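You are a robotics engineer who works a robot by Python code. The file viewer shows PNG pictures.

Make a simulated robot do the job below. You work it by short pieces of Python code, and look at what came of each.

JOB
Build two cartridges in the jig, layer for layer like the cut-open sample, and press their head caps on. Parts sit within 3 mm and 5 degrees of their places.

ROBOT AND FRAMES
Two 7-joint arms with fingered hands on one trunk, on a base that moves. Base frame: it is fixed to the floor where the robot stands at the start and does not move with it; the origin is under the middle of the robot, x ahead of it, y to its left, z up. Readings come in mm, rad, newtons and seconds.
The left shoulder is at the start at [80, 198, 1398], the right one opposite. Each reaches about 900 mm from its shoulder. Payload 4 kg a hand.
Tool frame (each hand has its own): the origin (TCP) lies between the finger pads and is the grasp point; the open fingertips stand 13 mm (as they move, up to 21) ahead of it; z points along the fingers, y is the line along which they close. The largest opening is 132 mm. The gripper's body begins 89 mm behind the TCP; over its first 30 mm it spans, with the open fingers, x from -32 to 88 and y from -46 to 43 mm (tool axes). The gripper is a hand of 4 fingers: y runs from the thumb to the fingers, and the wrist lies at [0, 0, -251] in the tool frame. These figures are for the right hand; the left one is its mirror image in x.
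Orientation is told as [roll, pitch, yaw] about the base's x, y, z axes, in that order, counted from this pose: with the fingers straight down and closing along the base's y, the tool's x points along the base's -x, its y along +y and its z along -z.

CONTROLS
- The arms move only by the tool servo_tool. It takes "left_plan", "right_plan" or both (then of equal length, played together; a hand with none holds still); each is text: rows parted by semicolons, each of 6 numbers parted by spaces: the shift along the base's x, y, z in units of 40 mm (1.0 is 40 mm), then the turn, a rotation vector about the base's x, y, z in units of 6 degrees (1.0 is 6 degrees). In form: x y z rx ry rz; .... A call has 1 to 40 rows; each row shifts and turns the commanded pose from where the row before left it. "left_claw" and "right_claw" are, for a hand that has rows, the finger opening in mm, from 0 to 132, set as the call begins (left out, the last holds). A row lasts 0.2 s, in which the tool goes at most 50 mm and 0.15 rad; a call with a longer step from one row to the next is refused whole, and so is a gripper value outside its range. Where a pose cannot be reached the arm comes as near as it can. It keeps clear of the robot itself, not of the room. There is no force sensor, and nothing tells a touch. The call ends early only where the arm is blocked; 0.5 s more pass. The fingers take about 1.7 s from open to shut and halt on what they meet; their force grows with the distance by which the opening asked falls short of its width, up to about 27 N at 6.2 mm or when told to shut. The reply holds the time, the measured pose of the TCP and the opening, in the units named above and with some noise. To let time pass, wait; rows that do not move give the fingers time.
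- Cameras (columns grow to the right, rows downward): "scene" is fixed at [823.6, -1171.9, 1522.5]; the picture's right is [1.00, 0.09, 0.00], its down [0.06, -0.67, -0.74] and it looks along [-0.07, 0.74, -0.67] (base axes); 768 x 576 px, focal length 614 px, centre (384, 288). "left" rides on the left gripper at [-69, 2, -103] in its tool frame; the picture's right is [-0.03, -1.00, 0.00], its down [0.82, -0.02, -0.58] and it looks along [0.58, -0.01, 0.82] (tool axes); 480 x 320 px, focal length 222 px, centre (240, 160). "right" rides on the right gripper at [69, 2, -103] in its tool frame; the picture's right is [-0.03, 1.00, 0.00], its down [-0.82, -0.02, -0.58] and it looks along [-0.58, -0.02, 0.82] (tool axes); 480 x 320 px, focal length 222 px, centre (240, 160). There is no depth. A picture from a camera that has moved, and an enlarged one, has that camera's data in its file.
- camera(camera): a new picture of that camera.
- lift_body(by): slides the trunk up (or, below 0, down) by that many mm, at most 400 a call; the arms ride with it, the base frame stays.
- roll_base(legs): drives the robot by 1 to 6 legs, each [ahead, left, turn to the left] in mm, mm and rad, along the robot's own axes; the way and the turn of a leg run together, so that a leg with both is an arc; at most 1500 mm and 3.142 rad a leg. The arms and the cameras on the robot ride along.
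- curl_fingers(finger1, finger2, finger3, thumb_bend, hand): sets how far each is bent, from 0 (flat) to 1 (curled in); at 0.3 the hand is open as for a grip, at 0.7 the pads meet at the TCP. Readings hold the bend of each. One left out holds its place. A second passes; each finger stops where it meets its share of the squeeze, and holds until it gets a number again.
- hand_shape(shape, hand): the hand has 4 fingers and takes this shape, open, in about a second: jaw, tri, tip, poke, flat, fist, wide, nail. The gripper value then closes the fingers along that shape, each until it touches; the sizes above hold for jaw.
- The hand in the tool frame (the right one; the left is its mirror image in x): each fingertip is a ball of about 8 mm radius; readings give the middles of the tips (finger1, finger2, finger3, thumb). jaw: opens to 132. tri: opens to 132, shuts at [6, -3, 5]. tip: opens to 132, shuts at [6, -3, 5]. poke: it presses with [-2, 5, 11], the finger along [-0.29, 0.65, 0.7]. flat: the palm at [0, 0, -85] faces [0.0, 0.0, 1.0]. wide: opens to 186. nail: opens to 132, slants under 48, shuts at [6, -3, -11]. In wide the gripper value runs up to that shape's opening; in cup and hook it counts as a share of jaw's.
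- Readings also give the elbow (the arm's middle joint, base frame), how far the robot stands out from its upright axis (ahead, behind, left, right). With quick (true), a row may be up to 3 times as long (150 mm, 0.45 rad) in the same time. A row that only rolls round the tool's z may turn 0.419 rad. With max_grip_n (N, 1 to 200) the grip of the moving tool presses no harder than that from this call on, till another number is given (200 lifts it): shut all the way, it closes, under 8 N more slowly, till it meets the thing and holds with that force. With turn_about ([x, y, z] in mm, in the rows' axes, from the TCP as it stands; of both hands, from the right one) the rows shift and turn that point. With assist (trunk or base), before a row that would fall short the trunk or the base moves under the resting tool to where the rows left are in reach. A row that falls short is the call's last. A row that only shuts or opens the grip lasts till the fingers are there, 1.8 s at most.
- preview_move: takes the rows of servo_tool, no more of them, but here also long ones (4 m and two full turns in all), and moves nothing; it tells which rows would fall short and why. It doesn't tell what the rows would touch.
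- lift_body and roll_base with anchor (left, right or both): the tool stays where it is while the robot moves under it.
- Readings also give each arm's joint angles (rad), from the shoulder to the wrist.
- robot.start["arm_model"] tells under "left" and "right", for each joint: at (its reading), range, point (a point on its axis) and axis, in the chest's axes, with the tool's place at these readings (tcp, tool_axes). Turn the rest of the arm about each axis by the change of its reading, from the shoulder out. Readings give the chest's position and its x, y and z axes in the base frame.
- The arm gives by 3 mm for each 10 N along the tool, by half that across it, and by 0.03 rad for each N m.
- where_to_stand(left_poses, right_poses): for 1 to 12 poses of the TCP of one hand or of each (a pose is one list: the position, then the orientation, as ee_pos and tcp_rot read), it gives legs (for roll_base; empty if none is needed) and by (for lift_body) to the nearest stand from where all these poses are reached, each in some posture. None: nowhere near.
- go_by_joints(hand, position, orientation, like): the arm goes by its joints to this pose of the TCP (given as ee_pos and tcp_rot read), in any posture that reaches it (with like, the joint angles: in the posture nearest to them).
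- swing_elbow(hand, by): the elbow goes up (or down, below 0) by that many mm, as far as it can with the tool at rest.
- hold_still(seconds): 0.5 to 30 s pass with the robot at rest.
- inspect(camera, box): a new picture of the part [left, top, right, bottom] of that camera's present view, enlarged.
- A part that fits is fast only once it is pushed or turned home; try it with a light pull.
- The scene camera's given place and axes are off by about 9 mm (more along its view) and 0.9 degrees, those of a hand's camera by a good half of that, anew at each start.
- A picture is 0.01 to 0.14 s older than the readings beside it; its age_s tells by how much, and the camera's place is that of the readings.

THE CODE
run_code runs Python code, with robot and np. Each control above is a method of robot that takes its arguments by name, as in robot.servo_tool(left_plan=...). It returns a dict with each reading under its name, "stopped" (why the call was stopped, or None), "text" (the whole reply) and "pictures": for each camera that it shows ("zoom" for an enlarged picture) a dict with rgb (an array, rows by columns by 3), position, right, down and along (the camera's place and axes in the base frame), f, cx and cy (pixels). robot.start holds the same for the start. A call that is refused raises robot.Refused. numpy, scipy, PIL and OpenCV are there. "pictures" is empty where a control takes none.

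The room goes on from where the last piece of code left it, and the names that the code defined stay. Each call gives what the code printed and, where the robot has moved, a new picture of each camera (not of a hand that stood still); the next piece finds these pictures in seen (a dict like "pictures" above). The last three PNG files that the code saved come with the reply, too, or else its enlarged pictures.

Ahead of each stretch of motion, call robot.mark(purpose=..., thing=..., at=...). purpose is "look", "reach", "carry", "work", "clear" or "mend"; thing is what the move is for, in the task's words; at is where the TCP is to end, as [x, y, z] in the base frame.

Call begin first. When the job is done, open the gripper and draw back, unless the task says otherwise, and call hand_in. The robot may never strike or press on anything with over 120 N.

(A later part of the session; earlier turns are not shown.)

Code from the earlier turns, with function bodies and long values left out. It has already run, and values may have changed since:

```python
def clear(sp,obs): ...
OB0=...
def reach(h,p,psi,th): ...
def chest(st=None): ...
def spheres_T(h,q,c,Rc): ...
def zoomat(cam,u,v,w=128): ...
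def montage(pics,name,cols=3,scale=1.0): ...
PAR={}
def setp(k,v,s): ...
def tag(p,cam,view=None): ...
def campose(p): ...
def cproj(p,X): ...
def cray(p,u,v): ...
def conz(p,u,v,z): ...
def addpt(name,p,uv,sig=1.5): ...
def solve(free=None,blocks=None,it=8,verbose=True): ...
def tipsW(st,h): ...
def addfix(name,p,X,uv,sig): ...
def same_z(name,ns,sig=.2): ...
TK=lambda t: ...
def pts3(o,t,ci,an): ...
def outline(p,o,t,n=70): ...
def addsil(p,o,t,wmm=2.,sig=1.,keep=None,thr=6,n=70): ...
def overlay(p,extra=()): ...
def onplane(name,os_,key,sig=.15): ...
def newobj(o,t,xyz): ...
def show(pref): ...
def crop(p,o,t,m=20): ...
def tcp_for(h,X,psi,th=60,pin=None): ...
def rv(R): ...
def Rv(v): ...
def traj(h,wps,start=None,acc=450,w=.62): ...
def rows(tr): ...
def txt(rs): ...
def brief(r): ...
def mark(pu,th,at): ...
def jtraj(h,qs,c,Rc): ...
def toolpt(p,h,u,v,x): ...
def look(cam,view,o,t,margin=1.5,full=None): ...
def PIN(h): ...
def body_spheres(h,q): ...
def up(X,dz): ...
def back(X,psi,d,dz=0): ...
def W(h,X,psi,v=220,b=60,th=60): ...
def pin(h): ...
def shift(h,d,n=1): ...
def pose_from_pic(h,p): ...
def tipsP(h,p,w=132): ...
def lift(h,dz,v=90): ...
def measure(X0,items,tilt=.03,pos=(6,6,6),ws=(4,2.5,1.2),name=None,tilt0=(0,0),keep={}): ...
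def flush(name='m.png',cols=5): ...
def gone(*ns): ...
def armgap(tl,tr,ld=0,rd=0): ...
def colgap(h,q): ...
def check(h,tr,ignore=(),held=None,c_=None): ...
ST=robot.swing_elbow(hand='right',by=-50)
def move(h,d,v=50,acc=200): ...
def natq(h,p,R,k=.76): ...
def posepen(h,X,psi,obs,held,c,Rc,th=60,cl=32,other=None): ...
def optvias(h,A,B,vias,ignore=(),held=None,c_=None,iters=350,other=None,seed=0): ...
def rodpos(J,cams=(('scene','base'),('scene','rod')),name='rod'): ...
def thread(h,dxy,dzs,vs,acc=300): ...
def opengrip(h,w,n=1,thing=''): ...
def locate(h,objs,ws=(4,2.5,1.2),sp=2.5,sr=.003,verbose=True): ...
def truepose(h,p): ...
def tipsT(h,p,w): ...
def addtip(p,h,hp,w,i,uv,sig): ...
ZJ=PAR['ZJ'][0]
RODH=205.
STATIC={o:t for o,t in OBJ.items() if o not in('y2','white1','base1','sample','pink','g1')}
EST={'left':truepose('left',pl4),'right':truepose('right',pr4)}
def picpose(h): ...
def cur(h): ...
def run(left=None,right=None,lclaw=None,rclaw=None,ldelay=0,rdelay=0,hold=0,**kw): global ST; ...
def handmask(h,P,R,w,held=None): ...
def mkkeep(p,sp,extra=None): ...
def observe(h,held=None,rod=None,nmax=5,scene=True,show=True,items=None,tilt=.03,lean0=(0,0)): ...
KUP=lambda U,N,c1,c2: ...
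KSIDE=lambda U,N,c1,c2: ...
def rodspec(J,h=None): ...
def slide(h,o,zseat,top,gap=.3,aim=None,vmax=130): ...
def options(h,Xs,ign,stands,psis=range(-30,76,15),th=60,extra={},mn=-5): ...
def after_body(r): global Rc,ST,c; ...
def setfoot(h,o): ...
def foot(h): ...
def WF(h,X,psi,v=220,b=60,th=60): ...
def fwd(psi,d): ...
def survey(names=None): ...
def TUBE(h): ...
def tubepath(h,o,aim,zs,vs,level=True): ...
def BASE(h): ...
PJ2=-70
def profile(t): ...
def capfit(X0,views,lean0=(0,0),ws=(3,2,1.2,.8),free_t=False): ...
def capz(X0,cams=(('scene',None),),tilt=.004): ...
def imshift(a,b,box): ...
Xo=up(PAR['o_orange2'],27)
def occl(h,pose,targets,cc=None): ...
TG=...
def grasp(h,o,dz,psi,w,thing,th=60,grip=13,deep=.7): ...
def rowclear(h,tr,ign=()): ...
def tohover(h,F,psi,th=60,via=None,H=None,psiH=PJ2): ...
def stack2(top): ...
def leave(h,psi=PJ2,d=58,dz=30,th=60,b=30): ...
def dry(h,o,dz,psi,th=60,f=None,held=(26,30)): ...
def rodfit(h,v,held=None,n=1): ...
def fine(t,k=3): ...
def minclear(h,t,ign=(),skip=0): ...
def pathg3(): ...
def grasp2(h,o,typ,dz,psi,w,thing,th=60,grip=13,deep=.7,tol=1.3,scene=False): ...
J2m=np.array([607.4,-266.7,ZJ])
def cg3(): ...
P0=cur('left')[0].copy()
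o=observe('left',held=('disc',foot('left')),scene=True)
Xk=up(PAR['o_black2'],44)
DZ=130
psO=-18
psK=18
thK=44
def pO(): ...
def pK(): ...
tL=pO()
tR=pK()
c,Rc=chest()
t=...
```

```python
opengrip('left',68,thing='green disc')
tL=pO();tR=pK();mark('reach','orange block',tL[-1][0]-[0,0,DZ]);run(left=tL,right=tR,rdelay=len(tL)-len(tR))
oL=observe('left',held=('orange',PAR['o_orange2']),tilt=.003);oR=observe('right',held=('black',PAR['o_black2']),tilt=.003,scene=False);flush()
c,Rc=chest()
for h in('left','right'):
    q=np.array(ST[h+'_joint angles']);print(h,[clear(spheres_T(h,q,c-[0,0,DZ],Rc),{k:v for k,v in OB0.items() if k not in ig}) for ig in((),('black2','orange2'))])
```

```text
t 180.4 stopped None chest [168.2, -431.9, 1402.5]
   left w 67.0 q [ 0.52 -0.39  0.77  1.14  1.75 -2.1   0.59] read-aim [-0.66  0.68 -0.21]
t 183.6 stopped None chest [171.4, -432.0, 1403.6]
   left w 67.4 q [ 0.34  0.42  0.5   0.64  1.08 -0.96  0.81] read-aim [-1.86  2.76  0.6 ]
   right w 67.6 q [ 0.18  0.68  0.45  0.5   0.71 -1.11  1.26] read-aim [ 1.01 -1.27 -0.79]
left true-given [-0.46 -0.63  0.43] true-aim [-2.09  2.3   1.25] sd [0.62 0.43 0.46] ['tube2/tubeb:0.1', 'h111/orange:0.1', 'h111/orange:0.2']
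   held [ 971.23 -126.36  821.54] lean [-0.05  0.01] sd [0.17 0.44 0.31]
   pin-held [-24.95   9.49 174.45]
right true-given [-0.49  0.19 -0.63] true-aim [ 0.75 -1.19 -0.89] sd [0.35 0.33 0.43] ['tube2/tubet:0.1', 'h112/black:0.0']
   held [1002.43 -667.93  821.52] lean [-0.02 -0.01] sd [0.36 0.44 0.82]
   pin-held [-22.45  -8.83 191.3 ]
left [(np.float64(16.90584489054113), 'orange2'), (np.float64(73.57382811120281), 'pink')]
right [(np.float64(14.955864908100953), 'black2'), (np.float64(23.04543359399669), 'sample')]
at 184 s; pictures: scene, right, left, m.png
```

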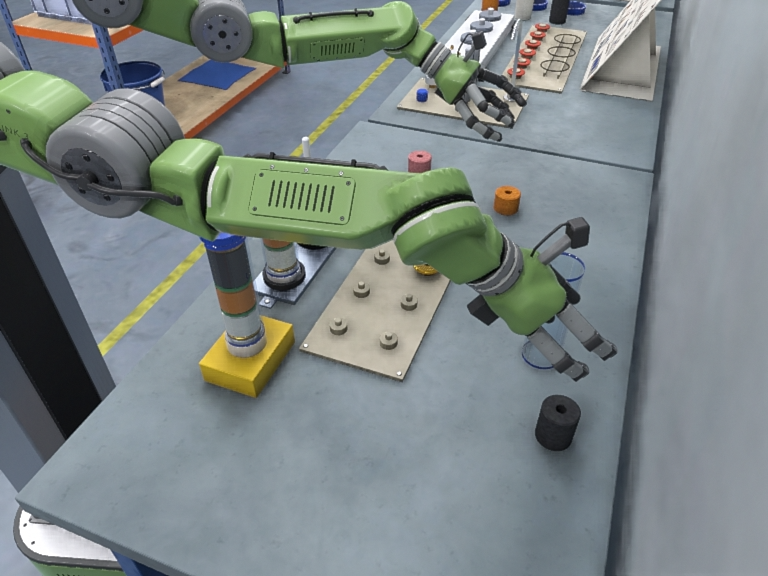

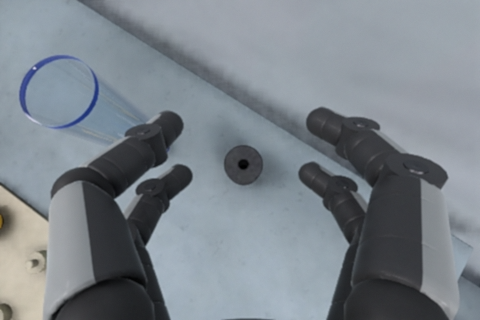

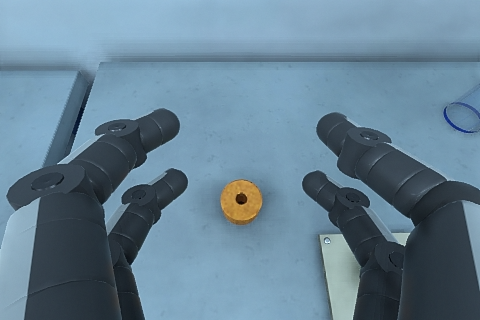

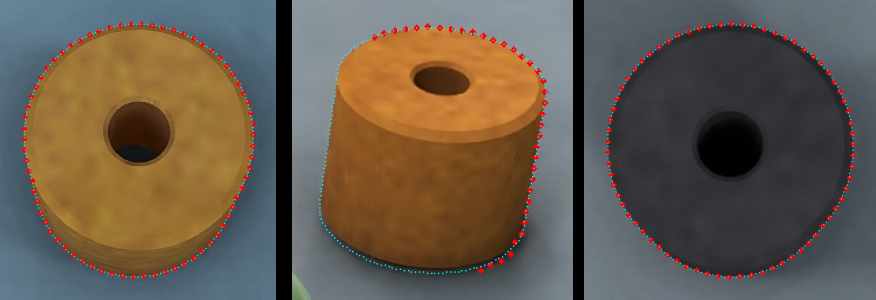

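```python
mark('reach','orange block and black block',cur('left')[0]-[0,0,DZ])
after_body(robot.lift_body(by=-DZ))
oL=observe('left',held=('orange',PAR['o_orange2']),tilt=.003,scene=False);oR=observe('right',held=('black',PAR['o_black2']),tilt=.003,scene=False);flush()
print([ (k,v) for k,v in ST.items() if 'elbow' in k])
```

```text
robot [165.8, -428.5, 0.015] chest [ 168.5 -430.9 1274.1] None
left true-given [-0.02 -0.02  0.04] true-aim [0. 0. 0.] sd [0.98 0.98 0.98] ['h113/orange:0.2']
   held [ 971.2  -126.08  820.59] lean [-0.04  0.01] sd [1.03 1.02 1.04]
   pin-held [-24.32   9.95  45.  ]
right true-given [-1.41 -0.16 -0.69] true-aim [0. 0. 0.] sd [0.44 0.39 0.54] ['tube2/tubeb:0.1', 'h114/black:0.1']
   held [1002.26 -668.04  821.54] lean [0.01 0.  ] sd [0.29 0.43 0.64]
   pin-held [-22.34  -9.14  61.41]
[('left_elbow', [451.8, -156.7, 1043.2]), ('right_elbow', [517.8, -675.2, 1101.6])]
at 186 s; pictures: scene, right, left, m.png
```

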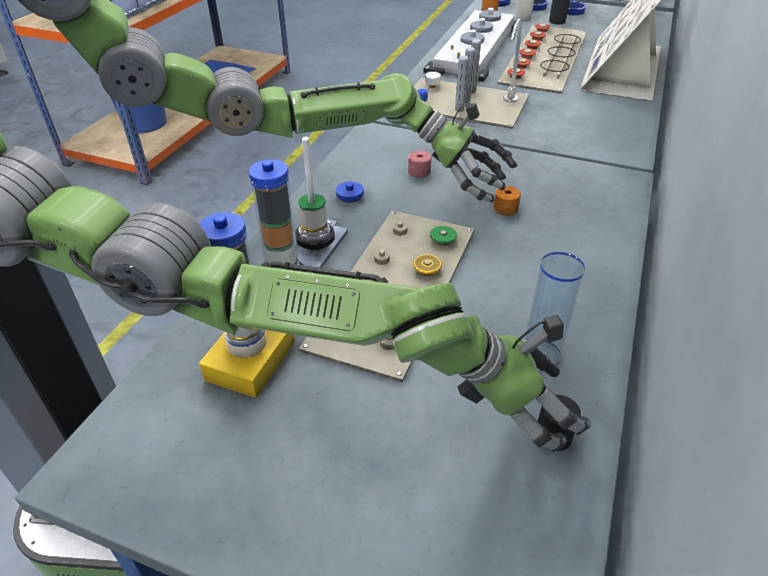

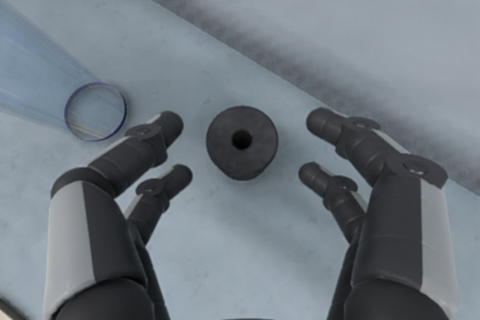

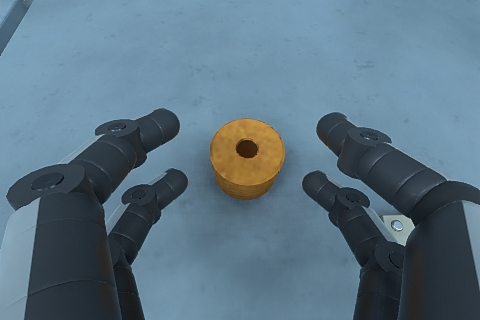

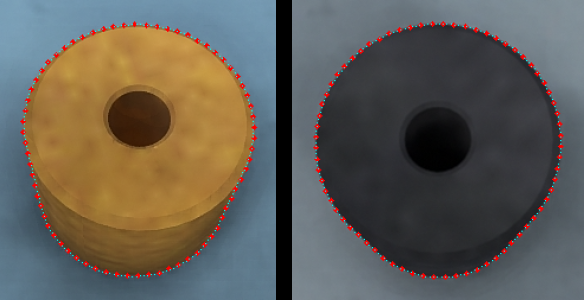

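```python
tL=traj('left',[W('left',oL['held'][:3]+[0,0,27]+fwd(psO,.7),psO,60,0)],acc=300)
tR=traj('right',[W('right',oR['held'][:3]+[0,0,44]+fwd(psK,.5),psK,60,0,thK)],acc=300)
check('right',tR,ignore=('black2',));check('left',tL,ignore=('orange2',))
if minclear('right',tR,('black2',))>15:
    mark('reach','orange block and black block',tL[-1][0]);run(left=tL,right=tR)
    oL=observe('left',held=('orange',oL['held'][:3]),tilt=.003,scene=False);oR=observe('right',held=('black',oR['held'][:3]),tilt=.003,scene=False);flush()
    print(fwd(psO,.7),fwd(psK,.5))
```

```text
right 4 rows; least clearance 18 sample at 2 held (999, None)
   every row is in reach
   col 221 225 233 245 251 
   q2 0.7 0.8 1.0 1.0 | q5 0.7 0.7 0.7 0.7 | q6 -1.1 -1.0 -0.9 -0.9
left 4 rows; least clearance 75 pink at 0 held (999, None)
   every row is in reach
   col 186 190 199 206 212 
   q2 0.4 0.5 0.6 0.6 | q5 1.1 1.1 1.1 1.1 | q6 -0.9 -0.9 -0.8 -0.8
min clearance 23 sample at row 1.3333333333333333
t 187.7 stopped None chest [169.7, -432.6, 1273.1]
   left w 67.4 q [ 0.3   0.62  0.28  0.56  1.11 -0.84  0.7 ] read-aim [ 1.98 -1.02  0.08]
   right w 67.6 q [ 0.16  0.91  0.2   0.37  0.69 -0.95  1.17] read-aim [-1.38 -0.19  1.21]
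left true-given [-0.03  0.01 -0.03] true-aim [ 1.94 -0.71  0.16] sd [0.98 0.98 0.98] ['h115/orange:0.1']
   held [ 971.42 -126.15  821.08] lean [-0.04  0.02] sd [1.01 1.01 1.02]
   pin-held [ 2.37 -0.96 26.66]
right true-given [-0.17 -0.29 -0.45] true-aim [-0.97 -0.52  0.79] sd [0.49 0.37 0.55] ['tube2/tubeb:0.1', 'h116/black:0.0']
   held [1002.37 -668.25  821.64] lean [ 0. -0.] sd [0.31 0.49 0.61]
   pin-held [-0.63 -0.21 44.71]
[ 0.67 -0.22  0.  ] [0.48 0.15 0.  ]
at 188 s; pictures: scene, right, left, m.png
```

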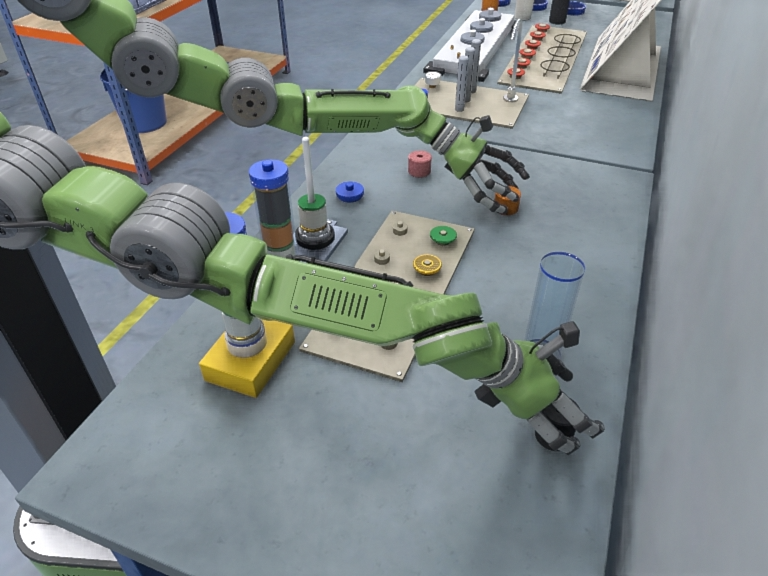

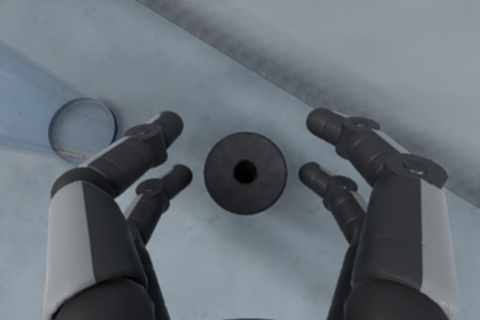

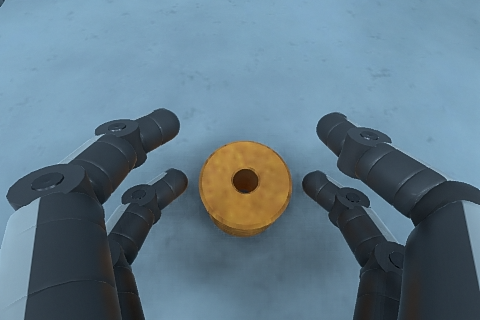

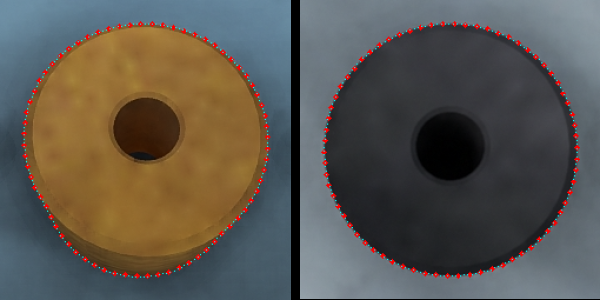

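```python
dL=np.array([-1.4,.55,0]);dR=np.array([1.2,.4,-.5]);PL=cur('left')[0]+dL;PR=cur('right')[0]+dR
run(left=shift('left',dL,1),right=shift('right',dR,1),lclaw=43,rclaw=42,hold=3,max_grip_n=15)
EST['left']=(PL,cur('left')[1]);EST['right']=(PR,cur('right')[1]);setfoot('left',oL);setfoot('right',oR)
mark('carry','orange block and black block',cur('left')[0]+[0,0,DZ])
after_body(robot.lift_body(by=DZ));gone('black2','orange2');STATIC.pop('black2');STATIC.pop('orange2')
oL=observe('left',held=('orange',foot('left')),scene=True);setfoot('left',oL);oR=observe('right',held=('black',foot('right')),scene=True);setfoot('right',oR);flush()
print(ST['left_width'],ST['right_width'])
```

```text
t 189.0 stopped None chest [169.7, -432.5, 1273.1]
   left w 37.5 q [ 0.3   0.61  0.29  0.57  1.1  -0.84  0.71] read-aim [-0.51 -0.57 -0.21]
   right w 42.5 q [ 0.16  0.93  0.18  0.36  0.69 -0.94  1.16] read-aim [0.82 0.04 0.59]
robot [165.8, -428.5, 0.015] chest [ 171.4 -431.2 1403.9] None
left true-given [0.23 0.22 0.33] true-aim [0. 0. 0.] sd [0.87 0.39 0.52] ['h117/orange:0.0', 'h117/orange:0.1']
   held [ 972.58 -126.2   950.37] lean [-0.52  0.25] sd [0.24 0.91 0.51]
   pin-held [ 0.06  0.29 26.93]
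right true-given [-0.26  0.5  -0.97] true-aim [0. 0. 0.] sd [0.35 0.29 0.44] ['tube2/tubet:0.1', 'h118/black:0.0', 'h118/black:0.1']
   held [1002.57 -667.93  949.09] lean [-0.24 -0.59] sd [0.27 0.61 0.53]
   pin-held [ 1.37  0.04 45.05]
43.3 42.1
at 191 s; pictures: scene, right, left, m.png
```

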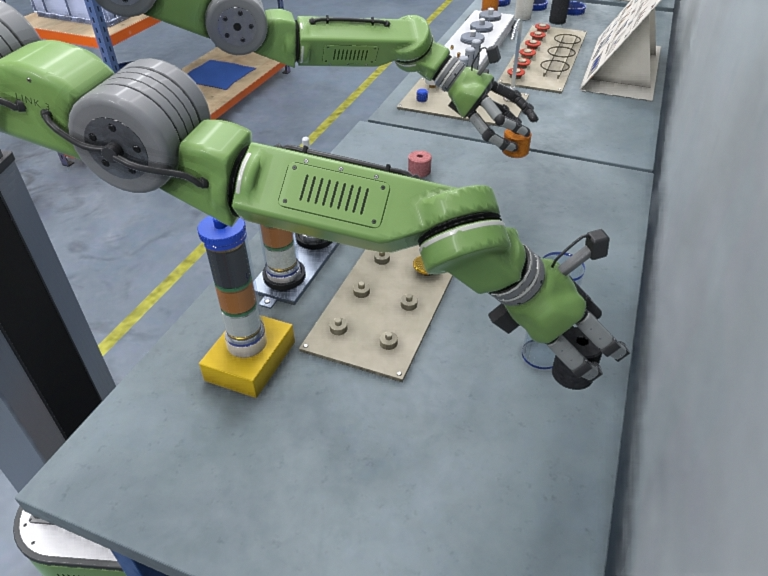

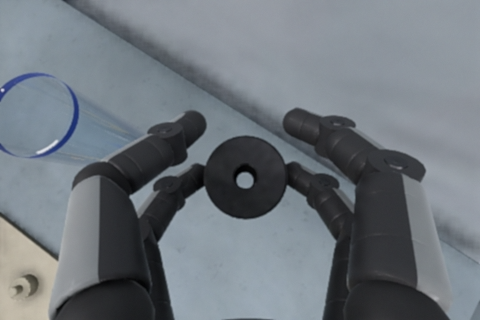

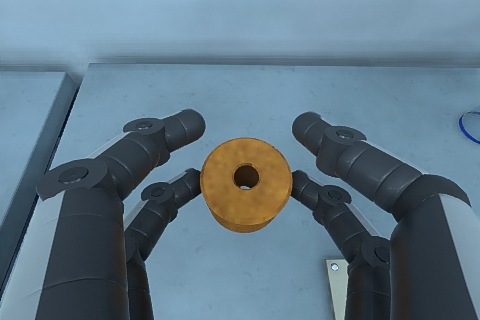

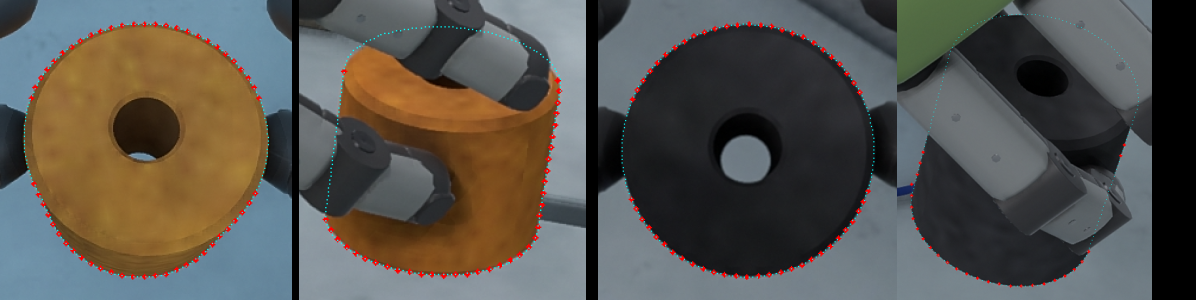

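```python
HOV=up(J2m,RODH+7);F=foot('left');u=(F[:2]-HOV[:2])/np.linalg.norm(F[:2]-HOV[:2])
t=traj('left',[WF('left',(800,-185,1040),-45,235,100),WF('left',np.r_[HOV[:2]+u*62,HOV[2]+20],PJ2,220,30),WF('left',HOV,PJ2,110,0)])
check('left',t,held=(26,27));armgap(t,[cur('right')]*2)
if minclear('left',t)>15:
    mark('carry','orange block',t[-1][0]);run(left=t)
    o=observe('left',held=('orange',foot('left')));r_=rodfit('left','x%d'%int([k for k in PAR if k.startswith('v_x')][-1][3:]),('orange',o['held'][:3]));flush()
```

```text
left 13 rows; least clearance 36 J2 at 11 held (7, 'J2')
   every row is in reach
   col 210 203 186 164 145 128 115 102 91 80 65 50 36 31 
   q2 0.6 0.4 0.2 0.0 -0.1 -0.3 -0.5 -0.5 | q5 1.1 1.1 1.3 1.5 1.8 2.1 2.1 2.1 | q6 -0.8 -1.0 -1.4 -1.8 -2.2 -2.4 -2.4 -2.4
arm gap (274, 13)
min clearance 35 J2 at row 11.333333333333334
t 194.4 stopped None chest [169.5, -431.6, 1401.8]
   left w 43.2 q [ 0.51 -0.58  1.17  1.34  2.04 -2.42  1.16] read-aim [-1.79 -0.95  0.6 ]
left true-given [ 0.34 -0.62 -0.41] true-aim [-1.48 -1.47  0.55] sd [0.27 0.5  0.27] ['tube2/tubeb:0.0', 'jig2/ring:0.1', 'h119/orange:0.2', 'h119/orange:0.2']
   held [ 605.89 -268.12 1044.77] lean [-0.02  1.16] sd [0.17 0.33 0.2 ]
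   pin-held [ 0.17  0.05 26.54]
rod [ 608.   -266.48  831.82] [0.13 0.14 0.1 ]
at 194 s; pictures: scene, left, m.png
```

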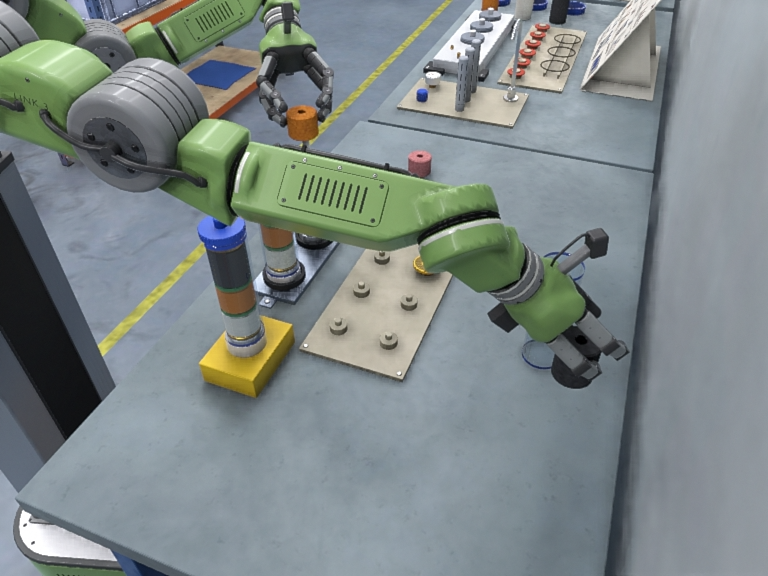

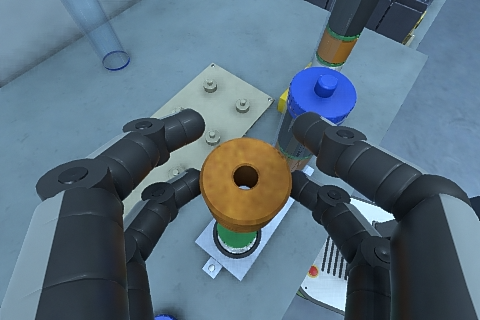

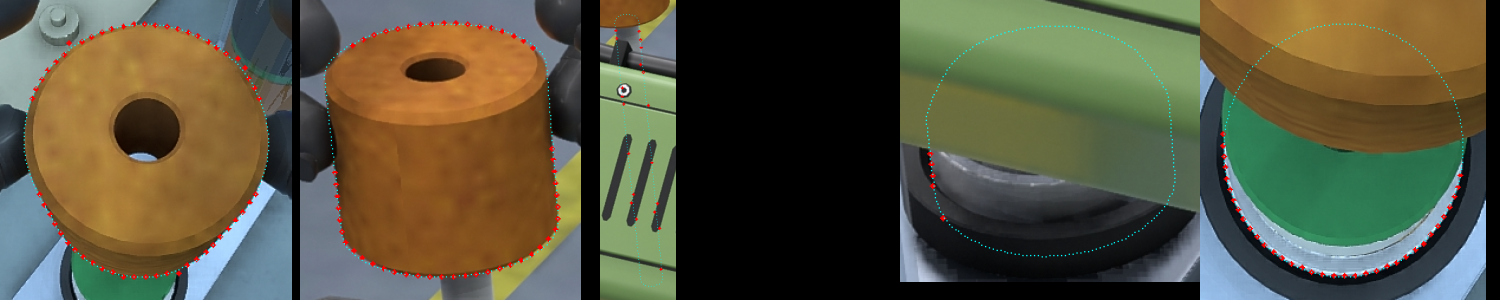

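```python
setfoot('left',o);t=slide('left',o,913.3,ZJ+RODH,aim=np.array([607.6,-266.8]));rowclear('left',t,('J2','J2s'))
mark('carry','orange block',t[-1][0]);run(left=t)
o=observe('left',held=('orange',foot('left')),scene=False);stack2(954)
oR=observe('right',held=('black',foot('right')),scene=True);flush()
G4=up(PAR['o_g4'],2.8);options('left',[G4,back(G4,-45,20,12)],[],[(0,0,1400)],psis=range(-65,-25,5))
```

```text
65J1s 65J1s 63J1s 59J1s 52J1s 45J1s 44J1s 44J1s 44J1s 44J1s 44J1s
t 197.4 stopped None chest [169.2, -431.7, 1401.8]
   left w 43.1 q [ 0.51 -0.44  0.84  1.21  1.8  -2.15  0.69] read-aim [ 0.65  0.27 -1.13]
left true-given [-0.49 -0.35  0.85] true-aim [ 0.65 -0.72 -0.15] sd [0.28 0.35 0.26] ['g4/disc:0.1', 'y3/disc:0.1', 'jig2/ring:0.1', 'h121/orange:0.2']
   held [ 607.59 -265.43  914.11] lean [ 1.   -2.17] sd [0.3  0.25 0.64]
   pin-held [ 0.86 -2.04 25.87]
right true-given [-0.95  0.49  0.55] true-aim [0. 0. 0.] sd [0.35 0.29 0.43] ['tube2/tubet:0.1', 'h122/black:0.0', 'h122/black:0.0']
   held [1001.19 -667.65  950.62] lean [-0.36 -0.5 ] sd [0.26 0.62 0.52]
   pin-held [ 1.83  0.12 44.85]
   60 (0, 0, 1400) -50:74ca/L635/1.2-1.3/0.2 -45:72ca/L622/1.1-1.2/0.3 -40:71ca/L610/1.0-1.1/0.3 -35:61J2/L600/0.9-1.0/0.4 -30:48J2/L590/0.8-0.9/0.4
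at 197 s; pictures: scene, left, m.png
```

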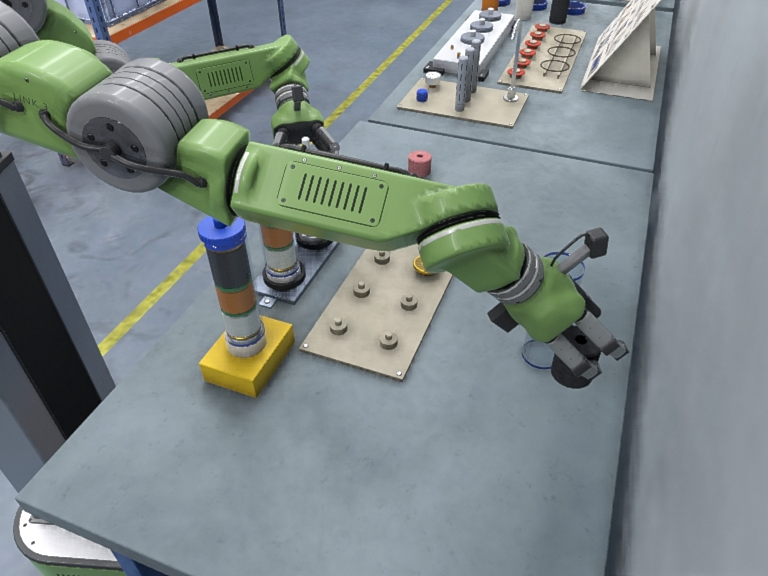

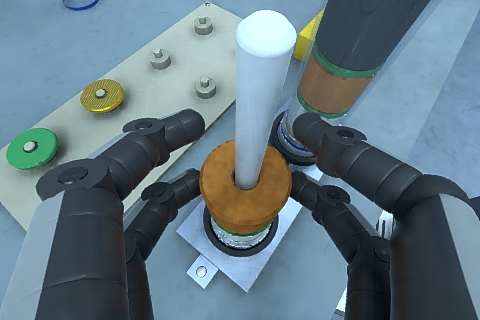

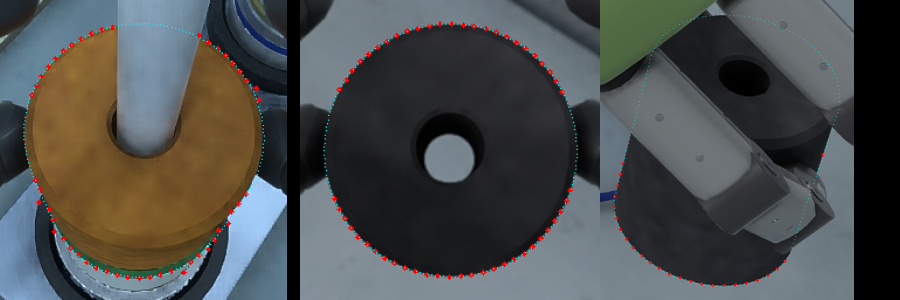

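```python
psG4=-40
def pathg4(): return traj('left',[leave('left',d=72,dz=22,b=30),W('left',back(G4,psG4,110,75)+[0,8,0],psG4-8,235,70),W('left',back(G4,psG4,18,12),psG4,150,0)])
t=pathg4();rowclear('left',t)
if minclear('left',t,skip=2)>13:
    opengrip('left',68,thing='orange block')
    t=pathg4();mark('reach','green disc',t[-1][0]);run(left=t)
    o=observe('left',held=('disc',PAR['o_g4']),tilt=.003,scene=False);print(PAR['o_g4']);flush()
```

```text
8J2s 8J2s 17J2s 35J2s 23J2s 24J2s 49J2s 68J2s 77cap2 69cap2 68cap2 73cap2 73cap2
min clearance 17 J2s at row 2.0
t 198.9 stopped None chest [169.2, -431.7, 1401.8]
   left w 66.7 q [ 0.51 -0.44  0.84  1.21  1.8  -2.15  0.69] read-aim [ 0.    1.05 -0.85]
t 201.8 stopped None chest [169.5, -431.0, 1401.8]
   left w 67.3 q [ 0.28  0.21  0.37  0.72  1.42 -1.1   0.34] read-aim [ 0.45 -0.11  0.8 ]
left true-given [-0.64 -0.04 -0.32] true-aim [ 0.16 -0.18  1.05] sd [0.49 0.38 0.74] ['y3/disc:0.0', 'h123/disc:0.1']
   held [ 846.24 -253.68  842.12] lean [ 0.01 -0.  ] sd [0.25 0.67 0.65]
   pin-held [-13.66  10.9   15.31]
[ 846.29 -254.11  841.57]
at 202 s; pictures: scene, left, m.png
```

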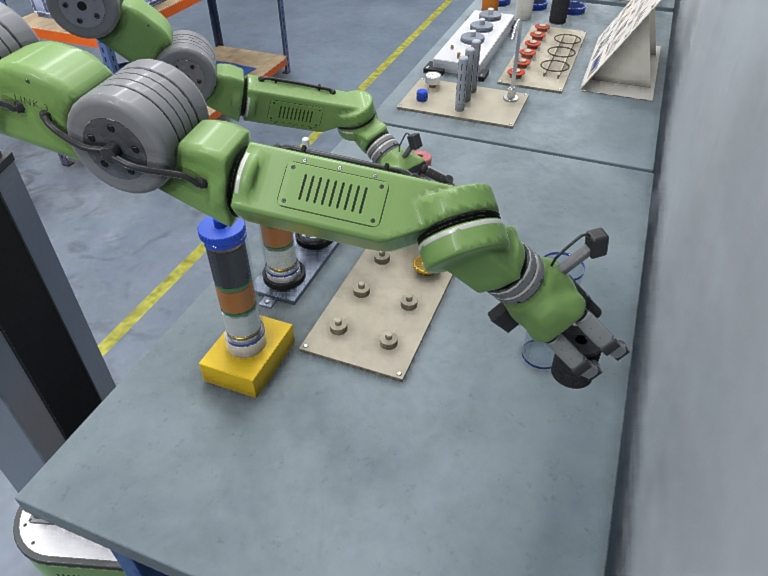

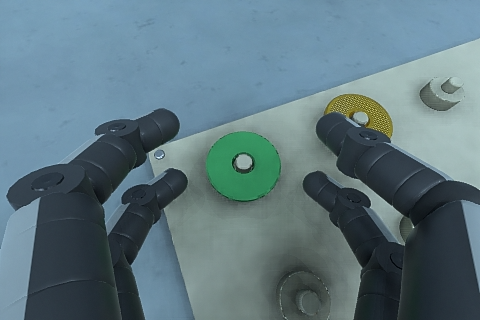

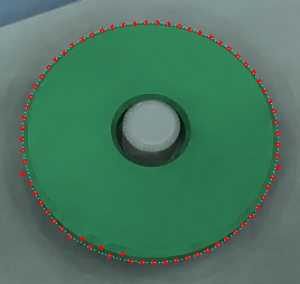

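```python
def lastv(): return [k for k in PAR if k.startswith('v_x')][-1][2:]
t=dry('left',o,2.8,psG4,f=lambda:tohover('left',foot('left'),psG4),held=(26,3));m=minclear('left',t)
if m>10:
    ok,o=grasp2('left',o,'disc',2.8,psG4,43,'green disc',tol=1.2)
    if ok:
        STATIC.pop('g4');t=tohover('left',foot('left'),psG4);mark('carry','green disc',t[-1][0]);run(left=t)
        o=observe('left',held=('disc',foot('left')));r_=rodfit('left',lastv(),('disc',o['held'][:3]));flush()
```

```text
left 13 rows; least clearance 16 J2 at 11 held (7, 'J2')
   every row is in reach
   col 161 157 148 138 129 119 106 99 85 74 60 47 35 31 
   q2 0.3 0.2 0.1 -0.0 -0.2 -0.3 -0.5 -0.5 | q5 1.5 1.4 1.4 1.5 1.7 2.0 2.0 2.0 | q6 -1.0 -1.1 -1.3 -1.7 -2.1 -2.3 -2.4 -2.4
71J2 71J2 71J2 76J2 89J2 107J2 91J2 61J2 42J2 29J2 19J2 15J2 23J2 29J2
min clearance 16 J2 at row 10.666666666666666
t 203.0 stopped None chest [169.6, -431.1, 1401.8]
   left w 67.3 q [ 0.25  0.31  0.28  0.64  1.44 -1.02  0.24] read-aim [ 0.2   0.43 -0.38]
left true-given [-0.01  0.   -0.05] true-aim [0.49 0.62 0.65] sd [0.98 0.98 0.98] ['h124/disc:0.1']
   held [ 846.47 -253.69  843.39] lean [-0. -0.] sd [1.   1.   1.02]
   pin-held [0.85 0.28 2.18]
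pinch error along, across, up [-0.24  0.76 -0.62]
t 204.5 stopped None chest [169.4, -431.1, 1401.8]
   left w 44.3 q [ 0.25  0.31  0.28  0.64  1.44 -1.02  0.24] read-aim [-0.5  -0.03 -0.88]
t 207.8 stopped None chest [168.9, -432.2, 1401.9]
   left w 43.8 q [ 0.52 -0.57  1.13  1.3   1.99 -2.37  1.06] read-aim [-0.09  0.36  0.15]
left true-given [-0.74 -0.49 -1.02] true-aim [-0.43 -0.19 -0.36] sd [0.32 0.5  0.29] ['tube2/tubeb:0.0', 'jig2/ring:0.0', 'h125/disc:0.1', 'h125/disc:0.0']
   held [ 607.44 -267.07 1043.14] lean [ 0.1  -0.01] sd [0.21 0.31 0.2 ]
   pin-held [0.27 0.08 2.14]
rod [ 607.85 -266.79  831.82] [0.12 0.15 0.1 ]
at 208 s; pictures: scene, left, m.png
```

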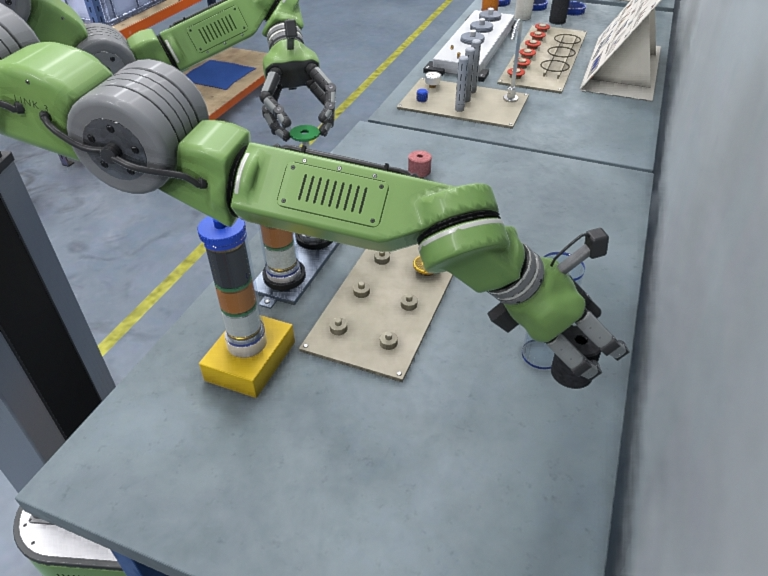

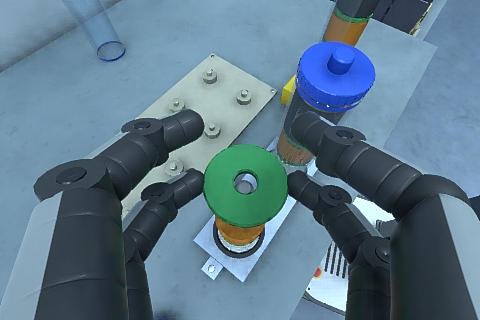

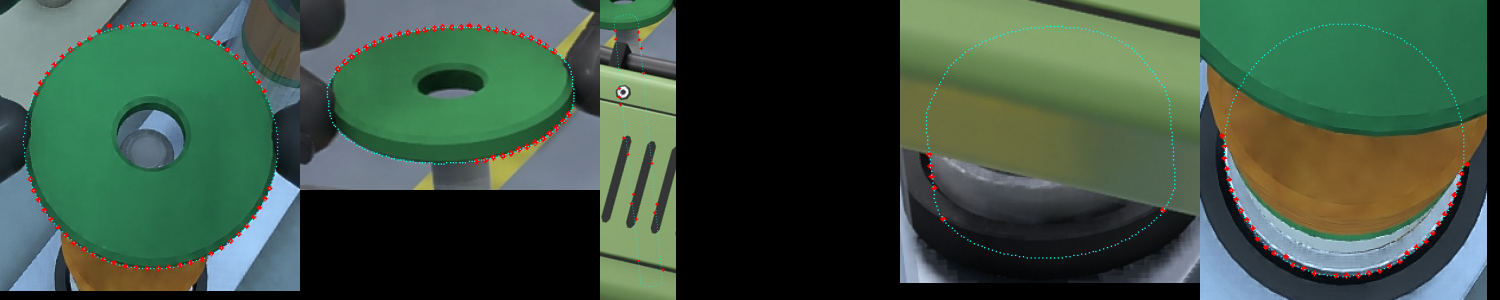

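```python
setfoot('left',o);t=slide('left',o,953.3,ZJ+RODH,aim=np.array([607.7,-266.8]))
mark('carry','green disc',t[-1][0]);run(left=t)
o=observe('left',held=('disc',foot('left')),scene=False);stack2(959)
oR=observe('right',held=('black',foot('right')),scene=True);setfoot('right',oR);flush()
Y3=up(PAR['o_y3'],2.8);options('left',[Y3,back(Y3,-55,20,12)],[],[(0,0,1400)],psis=range(-65,-35,5))
J2m=np.array([607.7,-266.8,ZJ]);HOV=up(J2m,RODH+7);psY3=-55;psR=43
def pathy3(): return traj('left',[leave('left',d=72,dz=20,b=30),W('left',back(Y3,psY3,150,105)+[0,5,0],psY3-5,235,70),W('left',back(Y3,psY3,18,12),psY3,170,0)])
def pathk(): return traj('right',[WF('right',(900,-640,1040),20,235,80,thK),WF('right',(750,-500,1085),28,235,90,thK),WF('right',HOV+[22,-62,28],psR,220,40,thK),WF('right',HOV,psR,110,0,thK)])
tL=pathy3();tR=pathk();rowclear('left',tL);minclear('left',tL,skip=2);check('right',tR,held=(26,46));rowclear('right',tR);armgap(tL,tR)
```

```text
t 209.9 stopped None chest [168.5, -432.4, 1402.0]
   left w 43.4 q [ 0.51 -0.47  0.9   1.21  1.82 -2.19  0.74] read-aim [-0.78 -0.32 -0.22]
left true-given [ 0.66 -0.73 -0.9 ] true-aim [-0.02 -0.58 -0.24] sd [0.31 0.21 0.26] ['y3/disc:0.1', 'jig2/ring:0.1', 'tube2/tubeb:0.1', 'h127/disc:0.2']
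   held [ 607.92 -267.43  953.82] lean [ 0.47 -0.05] sd [0.2  0.26 0.62]
   pin-held [0.03 0.12 1.68]
right true-given [-0.91  0.59  0.51] true-aim [0. 0. 0.] sd [0.35 0.29 0.43] ['tube2/tubet:0.1', 'h128/black:0.0', 'h128/black:0.0']
   held [1000.76 -667.82  950.69] lean [-0.35 -0.58] sd [0.26 0.61 0.52]
   pin-held [ 2.11  0.29 44.74]
   60 (0, 0, 1400) -65:43J2/L640/1.3-1.4/0.1 -60:38J2/L626/1.2-1.3/0.2 -55:29J2/L614/1.2-1.2/0.3 -50:23J2/L602/1.1-1.1/0.3 -45:14J2/L591/1.0-1.0/0.4 -40:-2J2/L581/0.8-0.9/0.4
8J2s 9J2s 19J2s 38J2s 13J2 15J2s 30J2s 38J2s 48J2s 62J2s 62J2s 47J2 41J2
min clearance 9 J2s at row 4.333333333333334
right 18 rows; least clearance 26 sample at 8 held (6, 'J2')
   every row is in reach
   col 249 239 217 190 166 141 117 95 76 62 57 62 73 85 95 102 107 110 112 
   q2 1.0 0.7 0.4 0.1 -0.1 -0.3 -0.4 -0.4 -0.4 -0.4 -0.4 | q5 0.7 0.7 0.8 0.8 0.8 0.8 0.7 0.7 0.5 0.5 0.5 | q6 -0.9 -1.1 -1.5 -1.7 -1.8 -1.9 -1.8 -1.8 -1.7 -1.7 -1.7
64tube2 64tube2 67tube2 77sample 69sample 63sample 59sample 60sample 65sample 72sample 82sample 92sample 85J1s 78J1s 74J2 63J2 56J2 53J2 54J2
arm gap (15, 18)
at 210 s; pictures: scene, left, m.png
```

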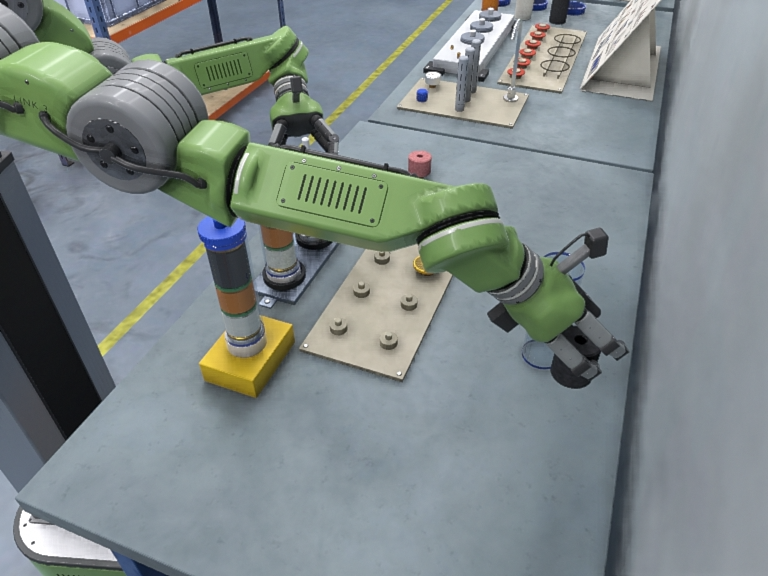

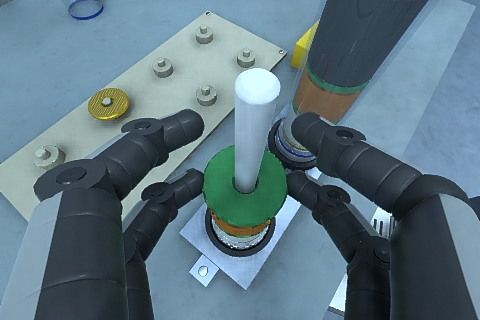

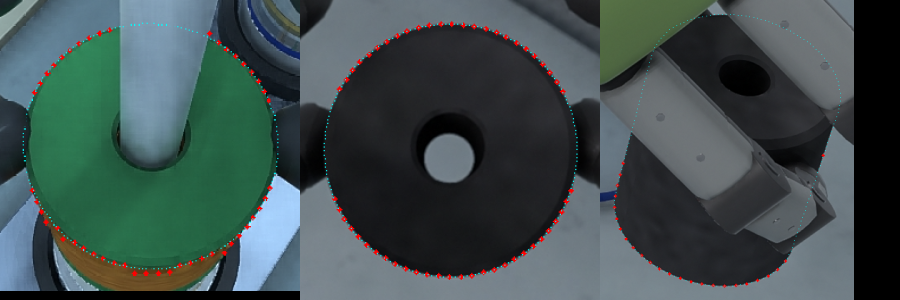

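```python
seatR=WF('right',np.r_[J2m[:2],958.9],psR,0,0,thK)[:2];psY3=-62
for X,ps in[((731,-175,954),-62),((715,-160,960),-66),((740,-160,950),-62),((700,-150,965),-68),((750,-190,935),-62)]:
    pl=tcp_for('left',X,ps);print(X,ps,end=' ');armgap([pl]*3,[tR[-1],seatR,tR[-4]])
XW=np.array([725,-160,958.])
def pathw(): return traj('left',[leave('left',d=76,dz=14,b=28),W('left',XW,-64,200,0)])
tL=pathw();rowclear('left',tL);minclear('left',tL,skip=2);armgap(tL,tR);check('left',tL,ignore=('J2s',))
occl('right',tR[-1],TG);occl('right',seatR,TG)
```

```text
(731, -175, 954) -62 arm gap (62, 1)
(715, -160, 960) -66 arm gap (61, 1)
(740, -160, 950) -62 arm gap (78, 1)
(700, -150, 965) -68 arm gap (57, 1)
(750, -190, 935) -62 arm gap (78, 1)
8J2s 9J2s 19J2s 40J2s 37J2s 38J2s 57J2s 76J2s 83J2s
min clearance 20 J2s at row 2.0
arm gap (110, 18)
left 8 rows; least clearance 28 J2 at 0 held (999, None)
   every row is in reach
   col 37 38 39 43 66 85 112 130 136 
   q2 -0.5 -0.4 -0.3 0.0 0.1 0.1 | q5 1.8 1.9 2.0 1.8 1.8 1.8 | q6 -2.2 -2.3 -2.4 -2.2 -2.1 -2.1
J2lo:157 J2mid:99 J2hi:21 J2top:-8 y4:202 g3:226 g4:258 y3:277 w2:107 o2:310
J2lo:89 J2mid:31 J2hi:6 J2top:12 y4:153 g3:168 g4:221 y3:229 w2:66 o2:287
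at 210 s; pictures: scene
```

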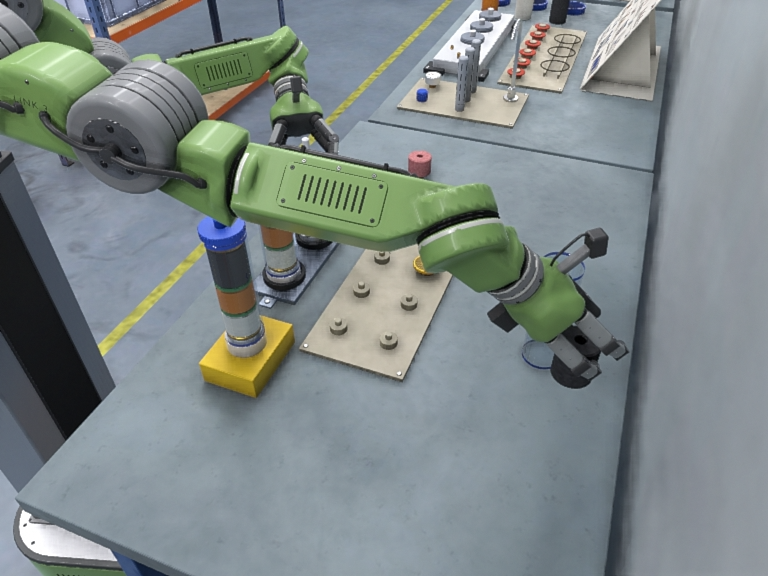

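```python
XW=np.array([745,-182,940.])
def pathw(): return traj('left',[leave('left',d=80,dz=12,b=30),W('left',XW,-62,200,0)])
tL=pathw();rowclear('left',tL)
if minclear('left',tL,skip=2)>13:
    opengrip('left',68,thing='green disc')
    tL=pathw();tR=pathk();mark('carry','black block',tR[-1][0]);run(left=tL,right=tR)
    o=observe('right',held=('black',foot('right')),rod=(J2m,[('scene','rod',lambda U,N,c1,c2:KSIDE(U,N,c1,c2))]));flush()
```

```text
8J2s 9J2s 17J2s 38J2s 37J2s 26J2s 34J2s 57J2s 72J2s 78J2s
min clearance 18 J2s at row 2.0
t 211.0 stopped None chest [168.6, -432.3, 1401.9]
   left w 67.3 q [ 0.51 -0.47  0.9   1.21  1.82 -2.19  0.74] read-aim [ 0.98  0.62 -0.49]
t 215.7 stopped None chest [167.5, -429.1, 1402.6]
   left w 67.9 q [ 0.53  0.14  0.6   0.78  1.68 -1.94  0.56] read-aim [-0.8   1.81  0.62]
   right w 41.5 q [-0.79 -0.5   1.3   1.3   0.44 -1.6   2.09] read-aim [ 1.07  0.34 -0.66]
right true-given [-0.05 -0.16 -0.37] true-aim [ 1.27 -0.22 -0.42] sd [0.44 0.3  0.26] ['jig1/ring:0.1', 'cap2/cap:0.1', 'h129/black:0.0', 'h129/black:0.0', 'r129/rod:0.1']
   held [ 608.59 -267.05 1043.35] lean [-0.16 -0.79] sd [0.28 0.92 0.26]
   rod [ 607.88 -266.78  831.82] lean [ 0. -0.] sd [0.3  0.97 0.1 ]
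   pin-held [ 2.16  0.99 44.85]
at 216 s; pictures: scene, right, left, m.png
```

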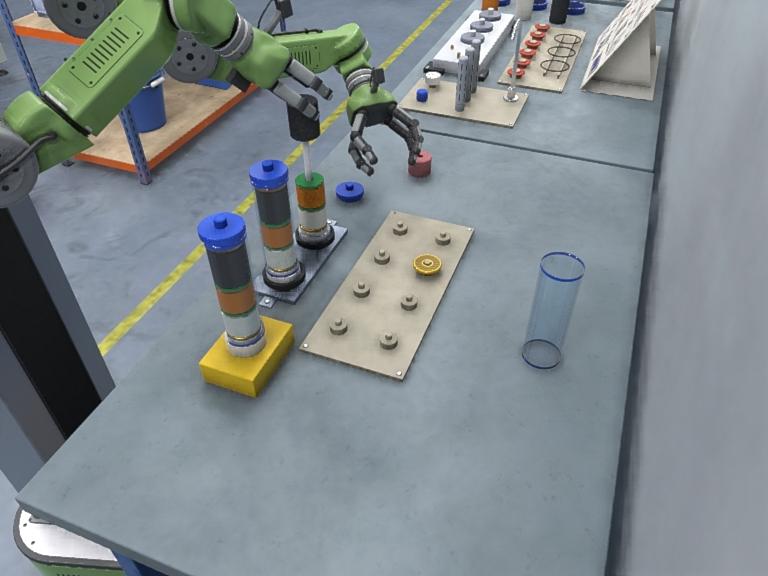

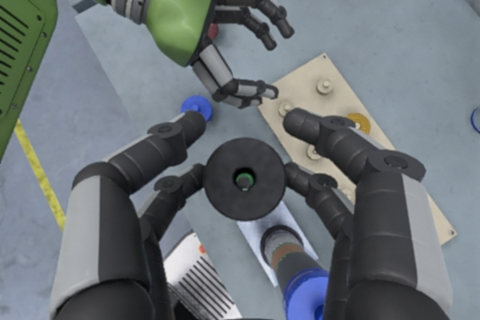

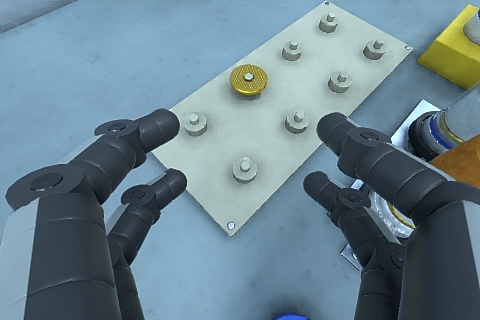

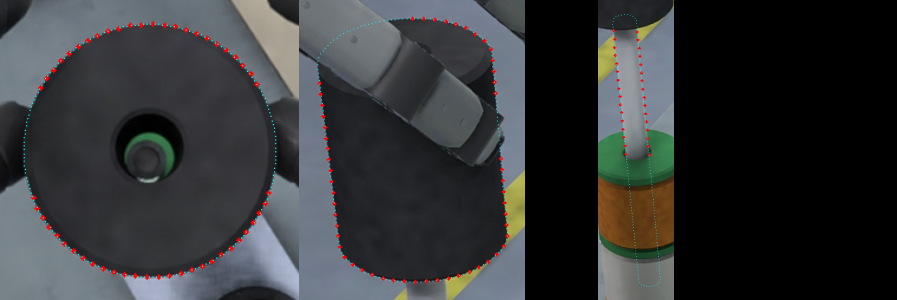

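```python
setfoot('right',o);t=slide('right',o,958.9,ZJ+RODH,aim=np.array([607.8,-266.8]),vmax=90);rowclear('right',t,('J2','J2s'));check('right',t,ignore=('J2','J2s'))
print(ST['right_elbow'])
if minclear('right',t,('J2','J2s'))>14:
    mark('carry','black block',t[-1][0]);run(right=t)
    o=observe('right',held=('black',foot('right')));flush();stack2(1019)
```

```text
73J1s 71J1s 67J1s 64J1s 53J1s 40J1s 31J1s 26J1s 24J1s 21J1s
right 9 rows; least clearance 21 J1s at 9 held (999, None)
   every row is in reach
   col 111 111 111 111 111 111 111 111 111 111 
   q2 -0.4 -0.4 -0.4 -0.4 -0.5 -0.5 | q5 0.5 0.5 0.4 0.4 0.4 0.4 | q6 -1.7 -1.7 -1.6 -1.5 -1.4 -1.4
[290.7, -581.1, 1163.3]
min clearance 21 J1s at row 9.0
t 218.0 stopped None chest [167.5, -429.1, 1402.6]
   right w 41.5 q [-0.79 -0.52  1.13  1.28  0.33 -1.33  2.01] read-aim [-0.71  0.23 -0.04]
right true-given [-0.76 -1.29  0.67] true-aim [-1.35 -1.04  0.  ] sd [0.31 0.3  0.16] ['y3/disc:0.0', 'jig1/ring:0.1', 'cap2/cap:0.1', 'h130/black:0.1', 'h130/black:0.1']
   held [ 606.43 -268.17  959.25] lean [-0.1  -0.45] sd [0.3  1.01 0.3 ]
   pin-held [ 2.2   1.32 44.8 ]
at 218 s; pictures: scene, right, m.png
```

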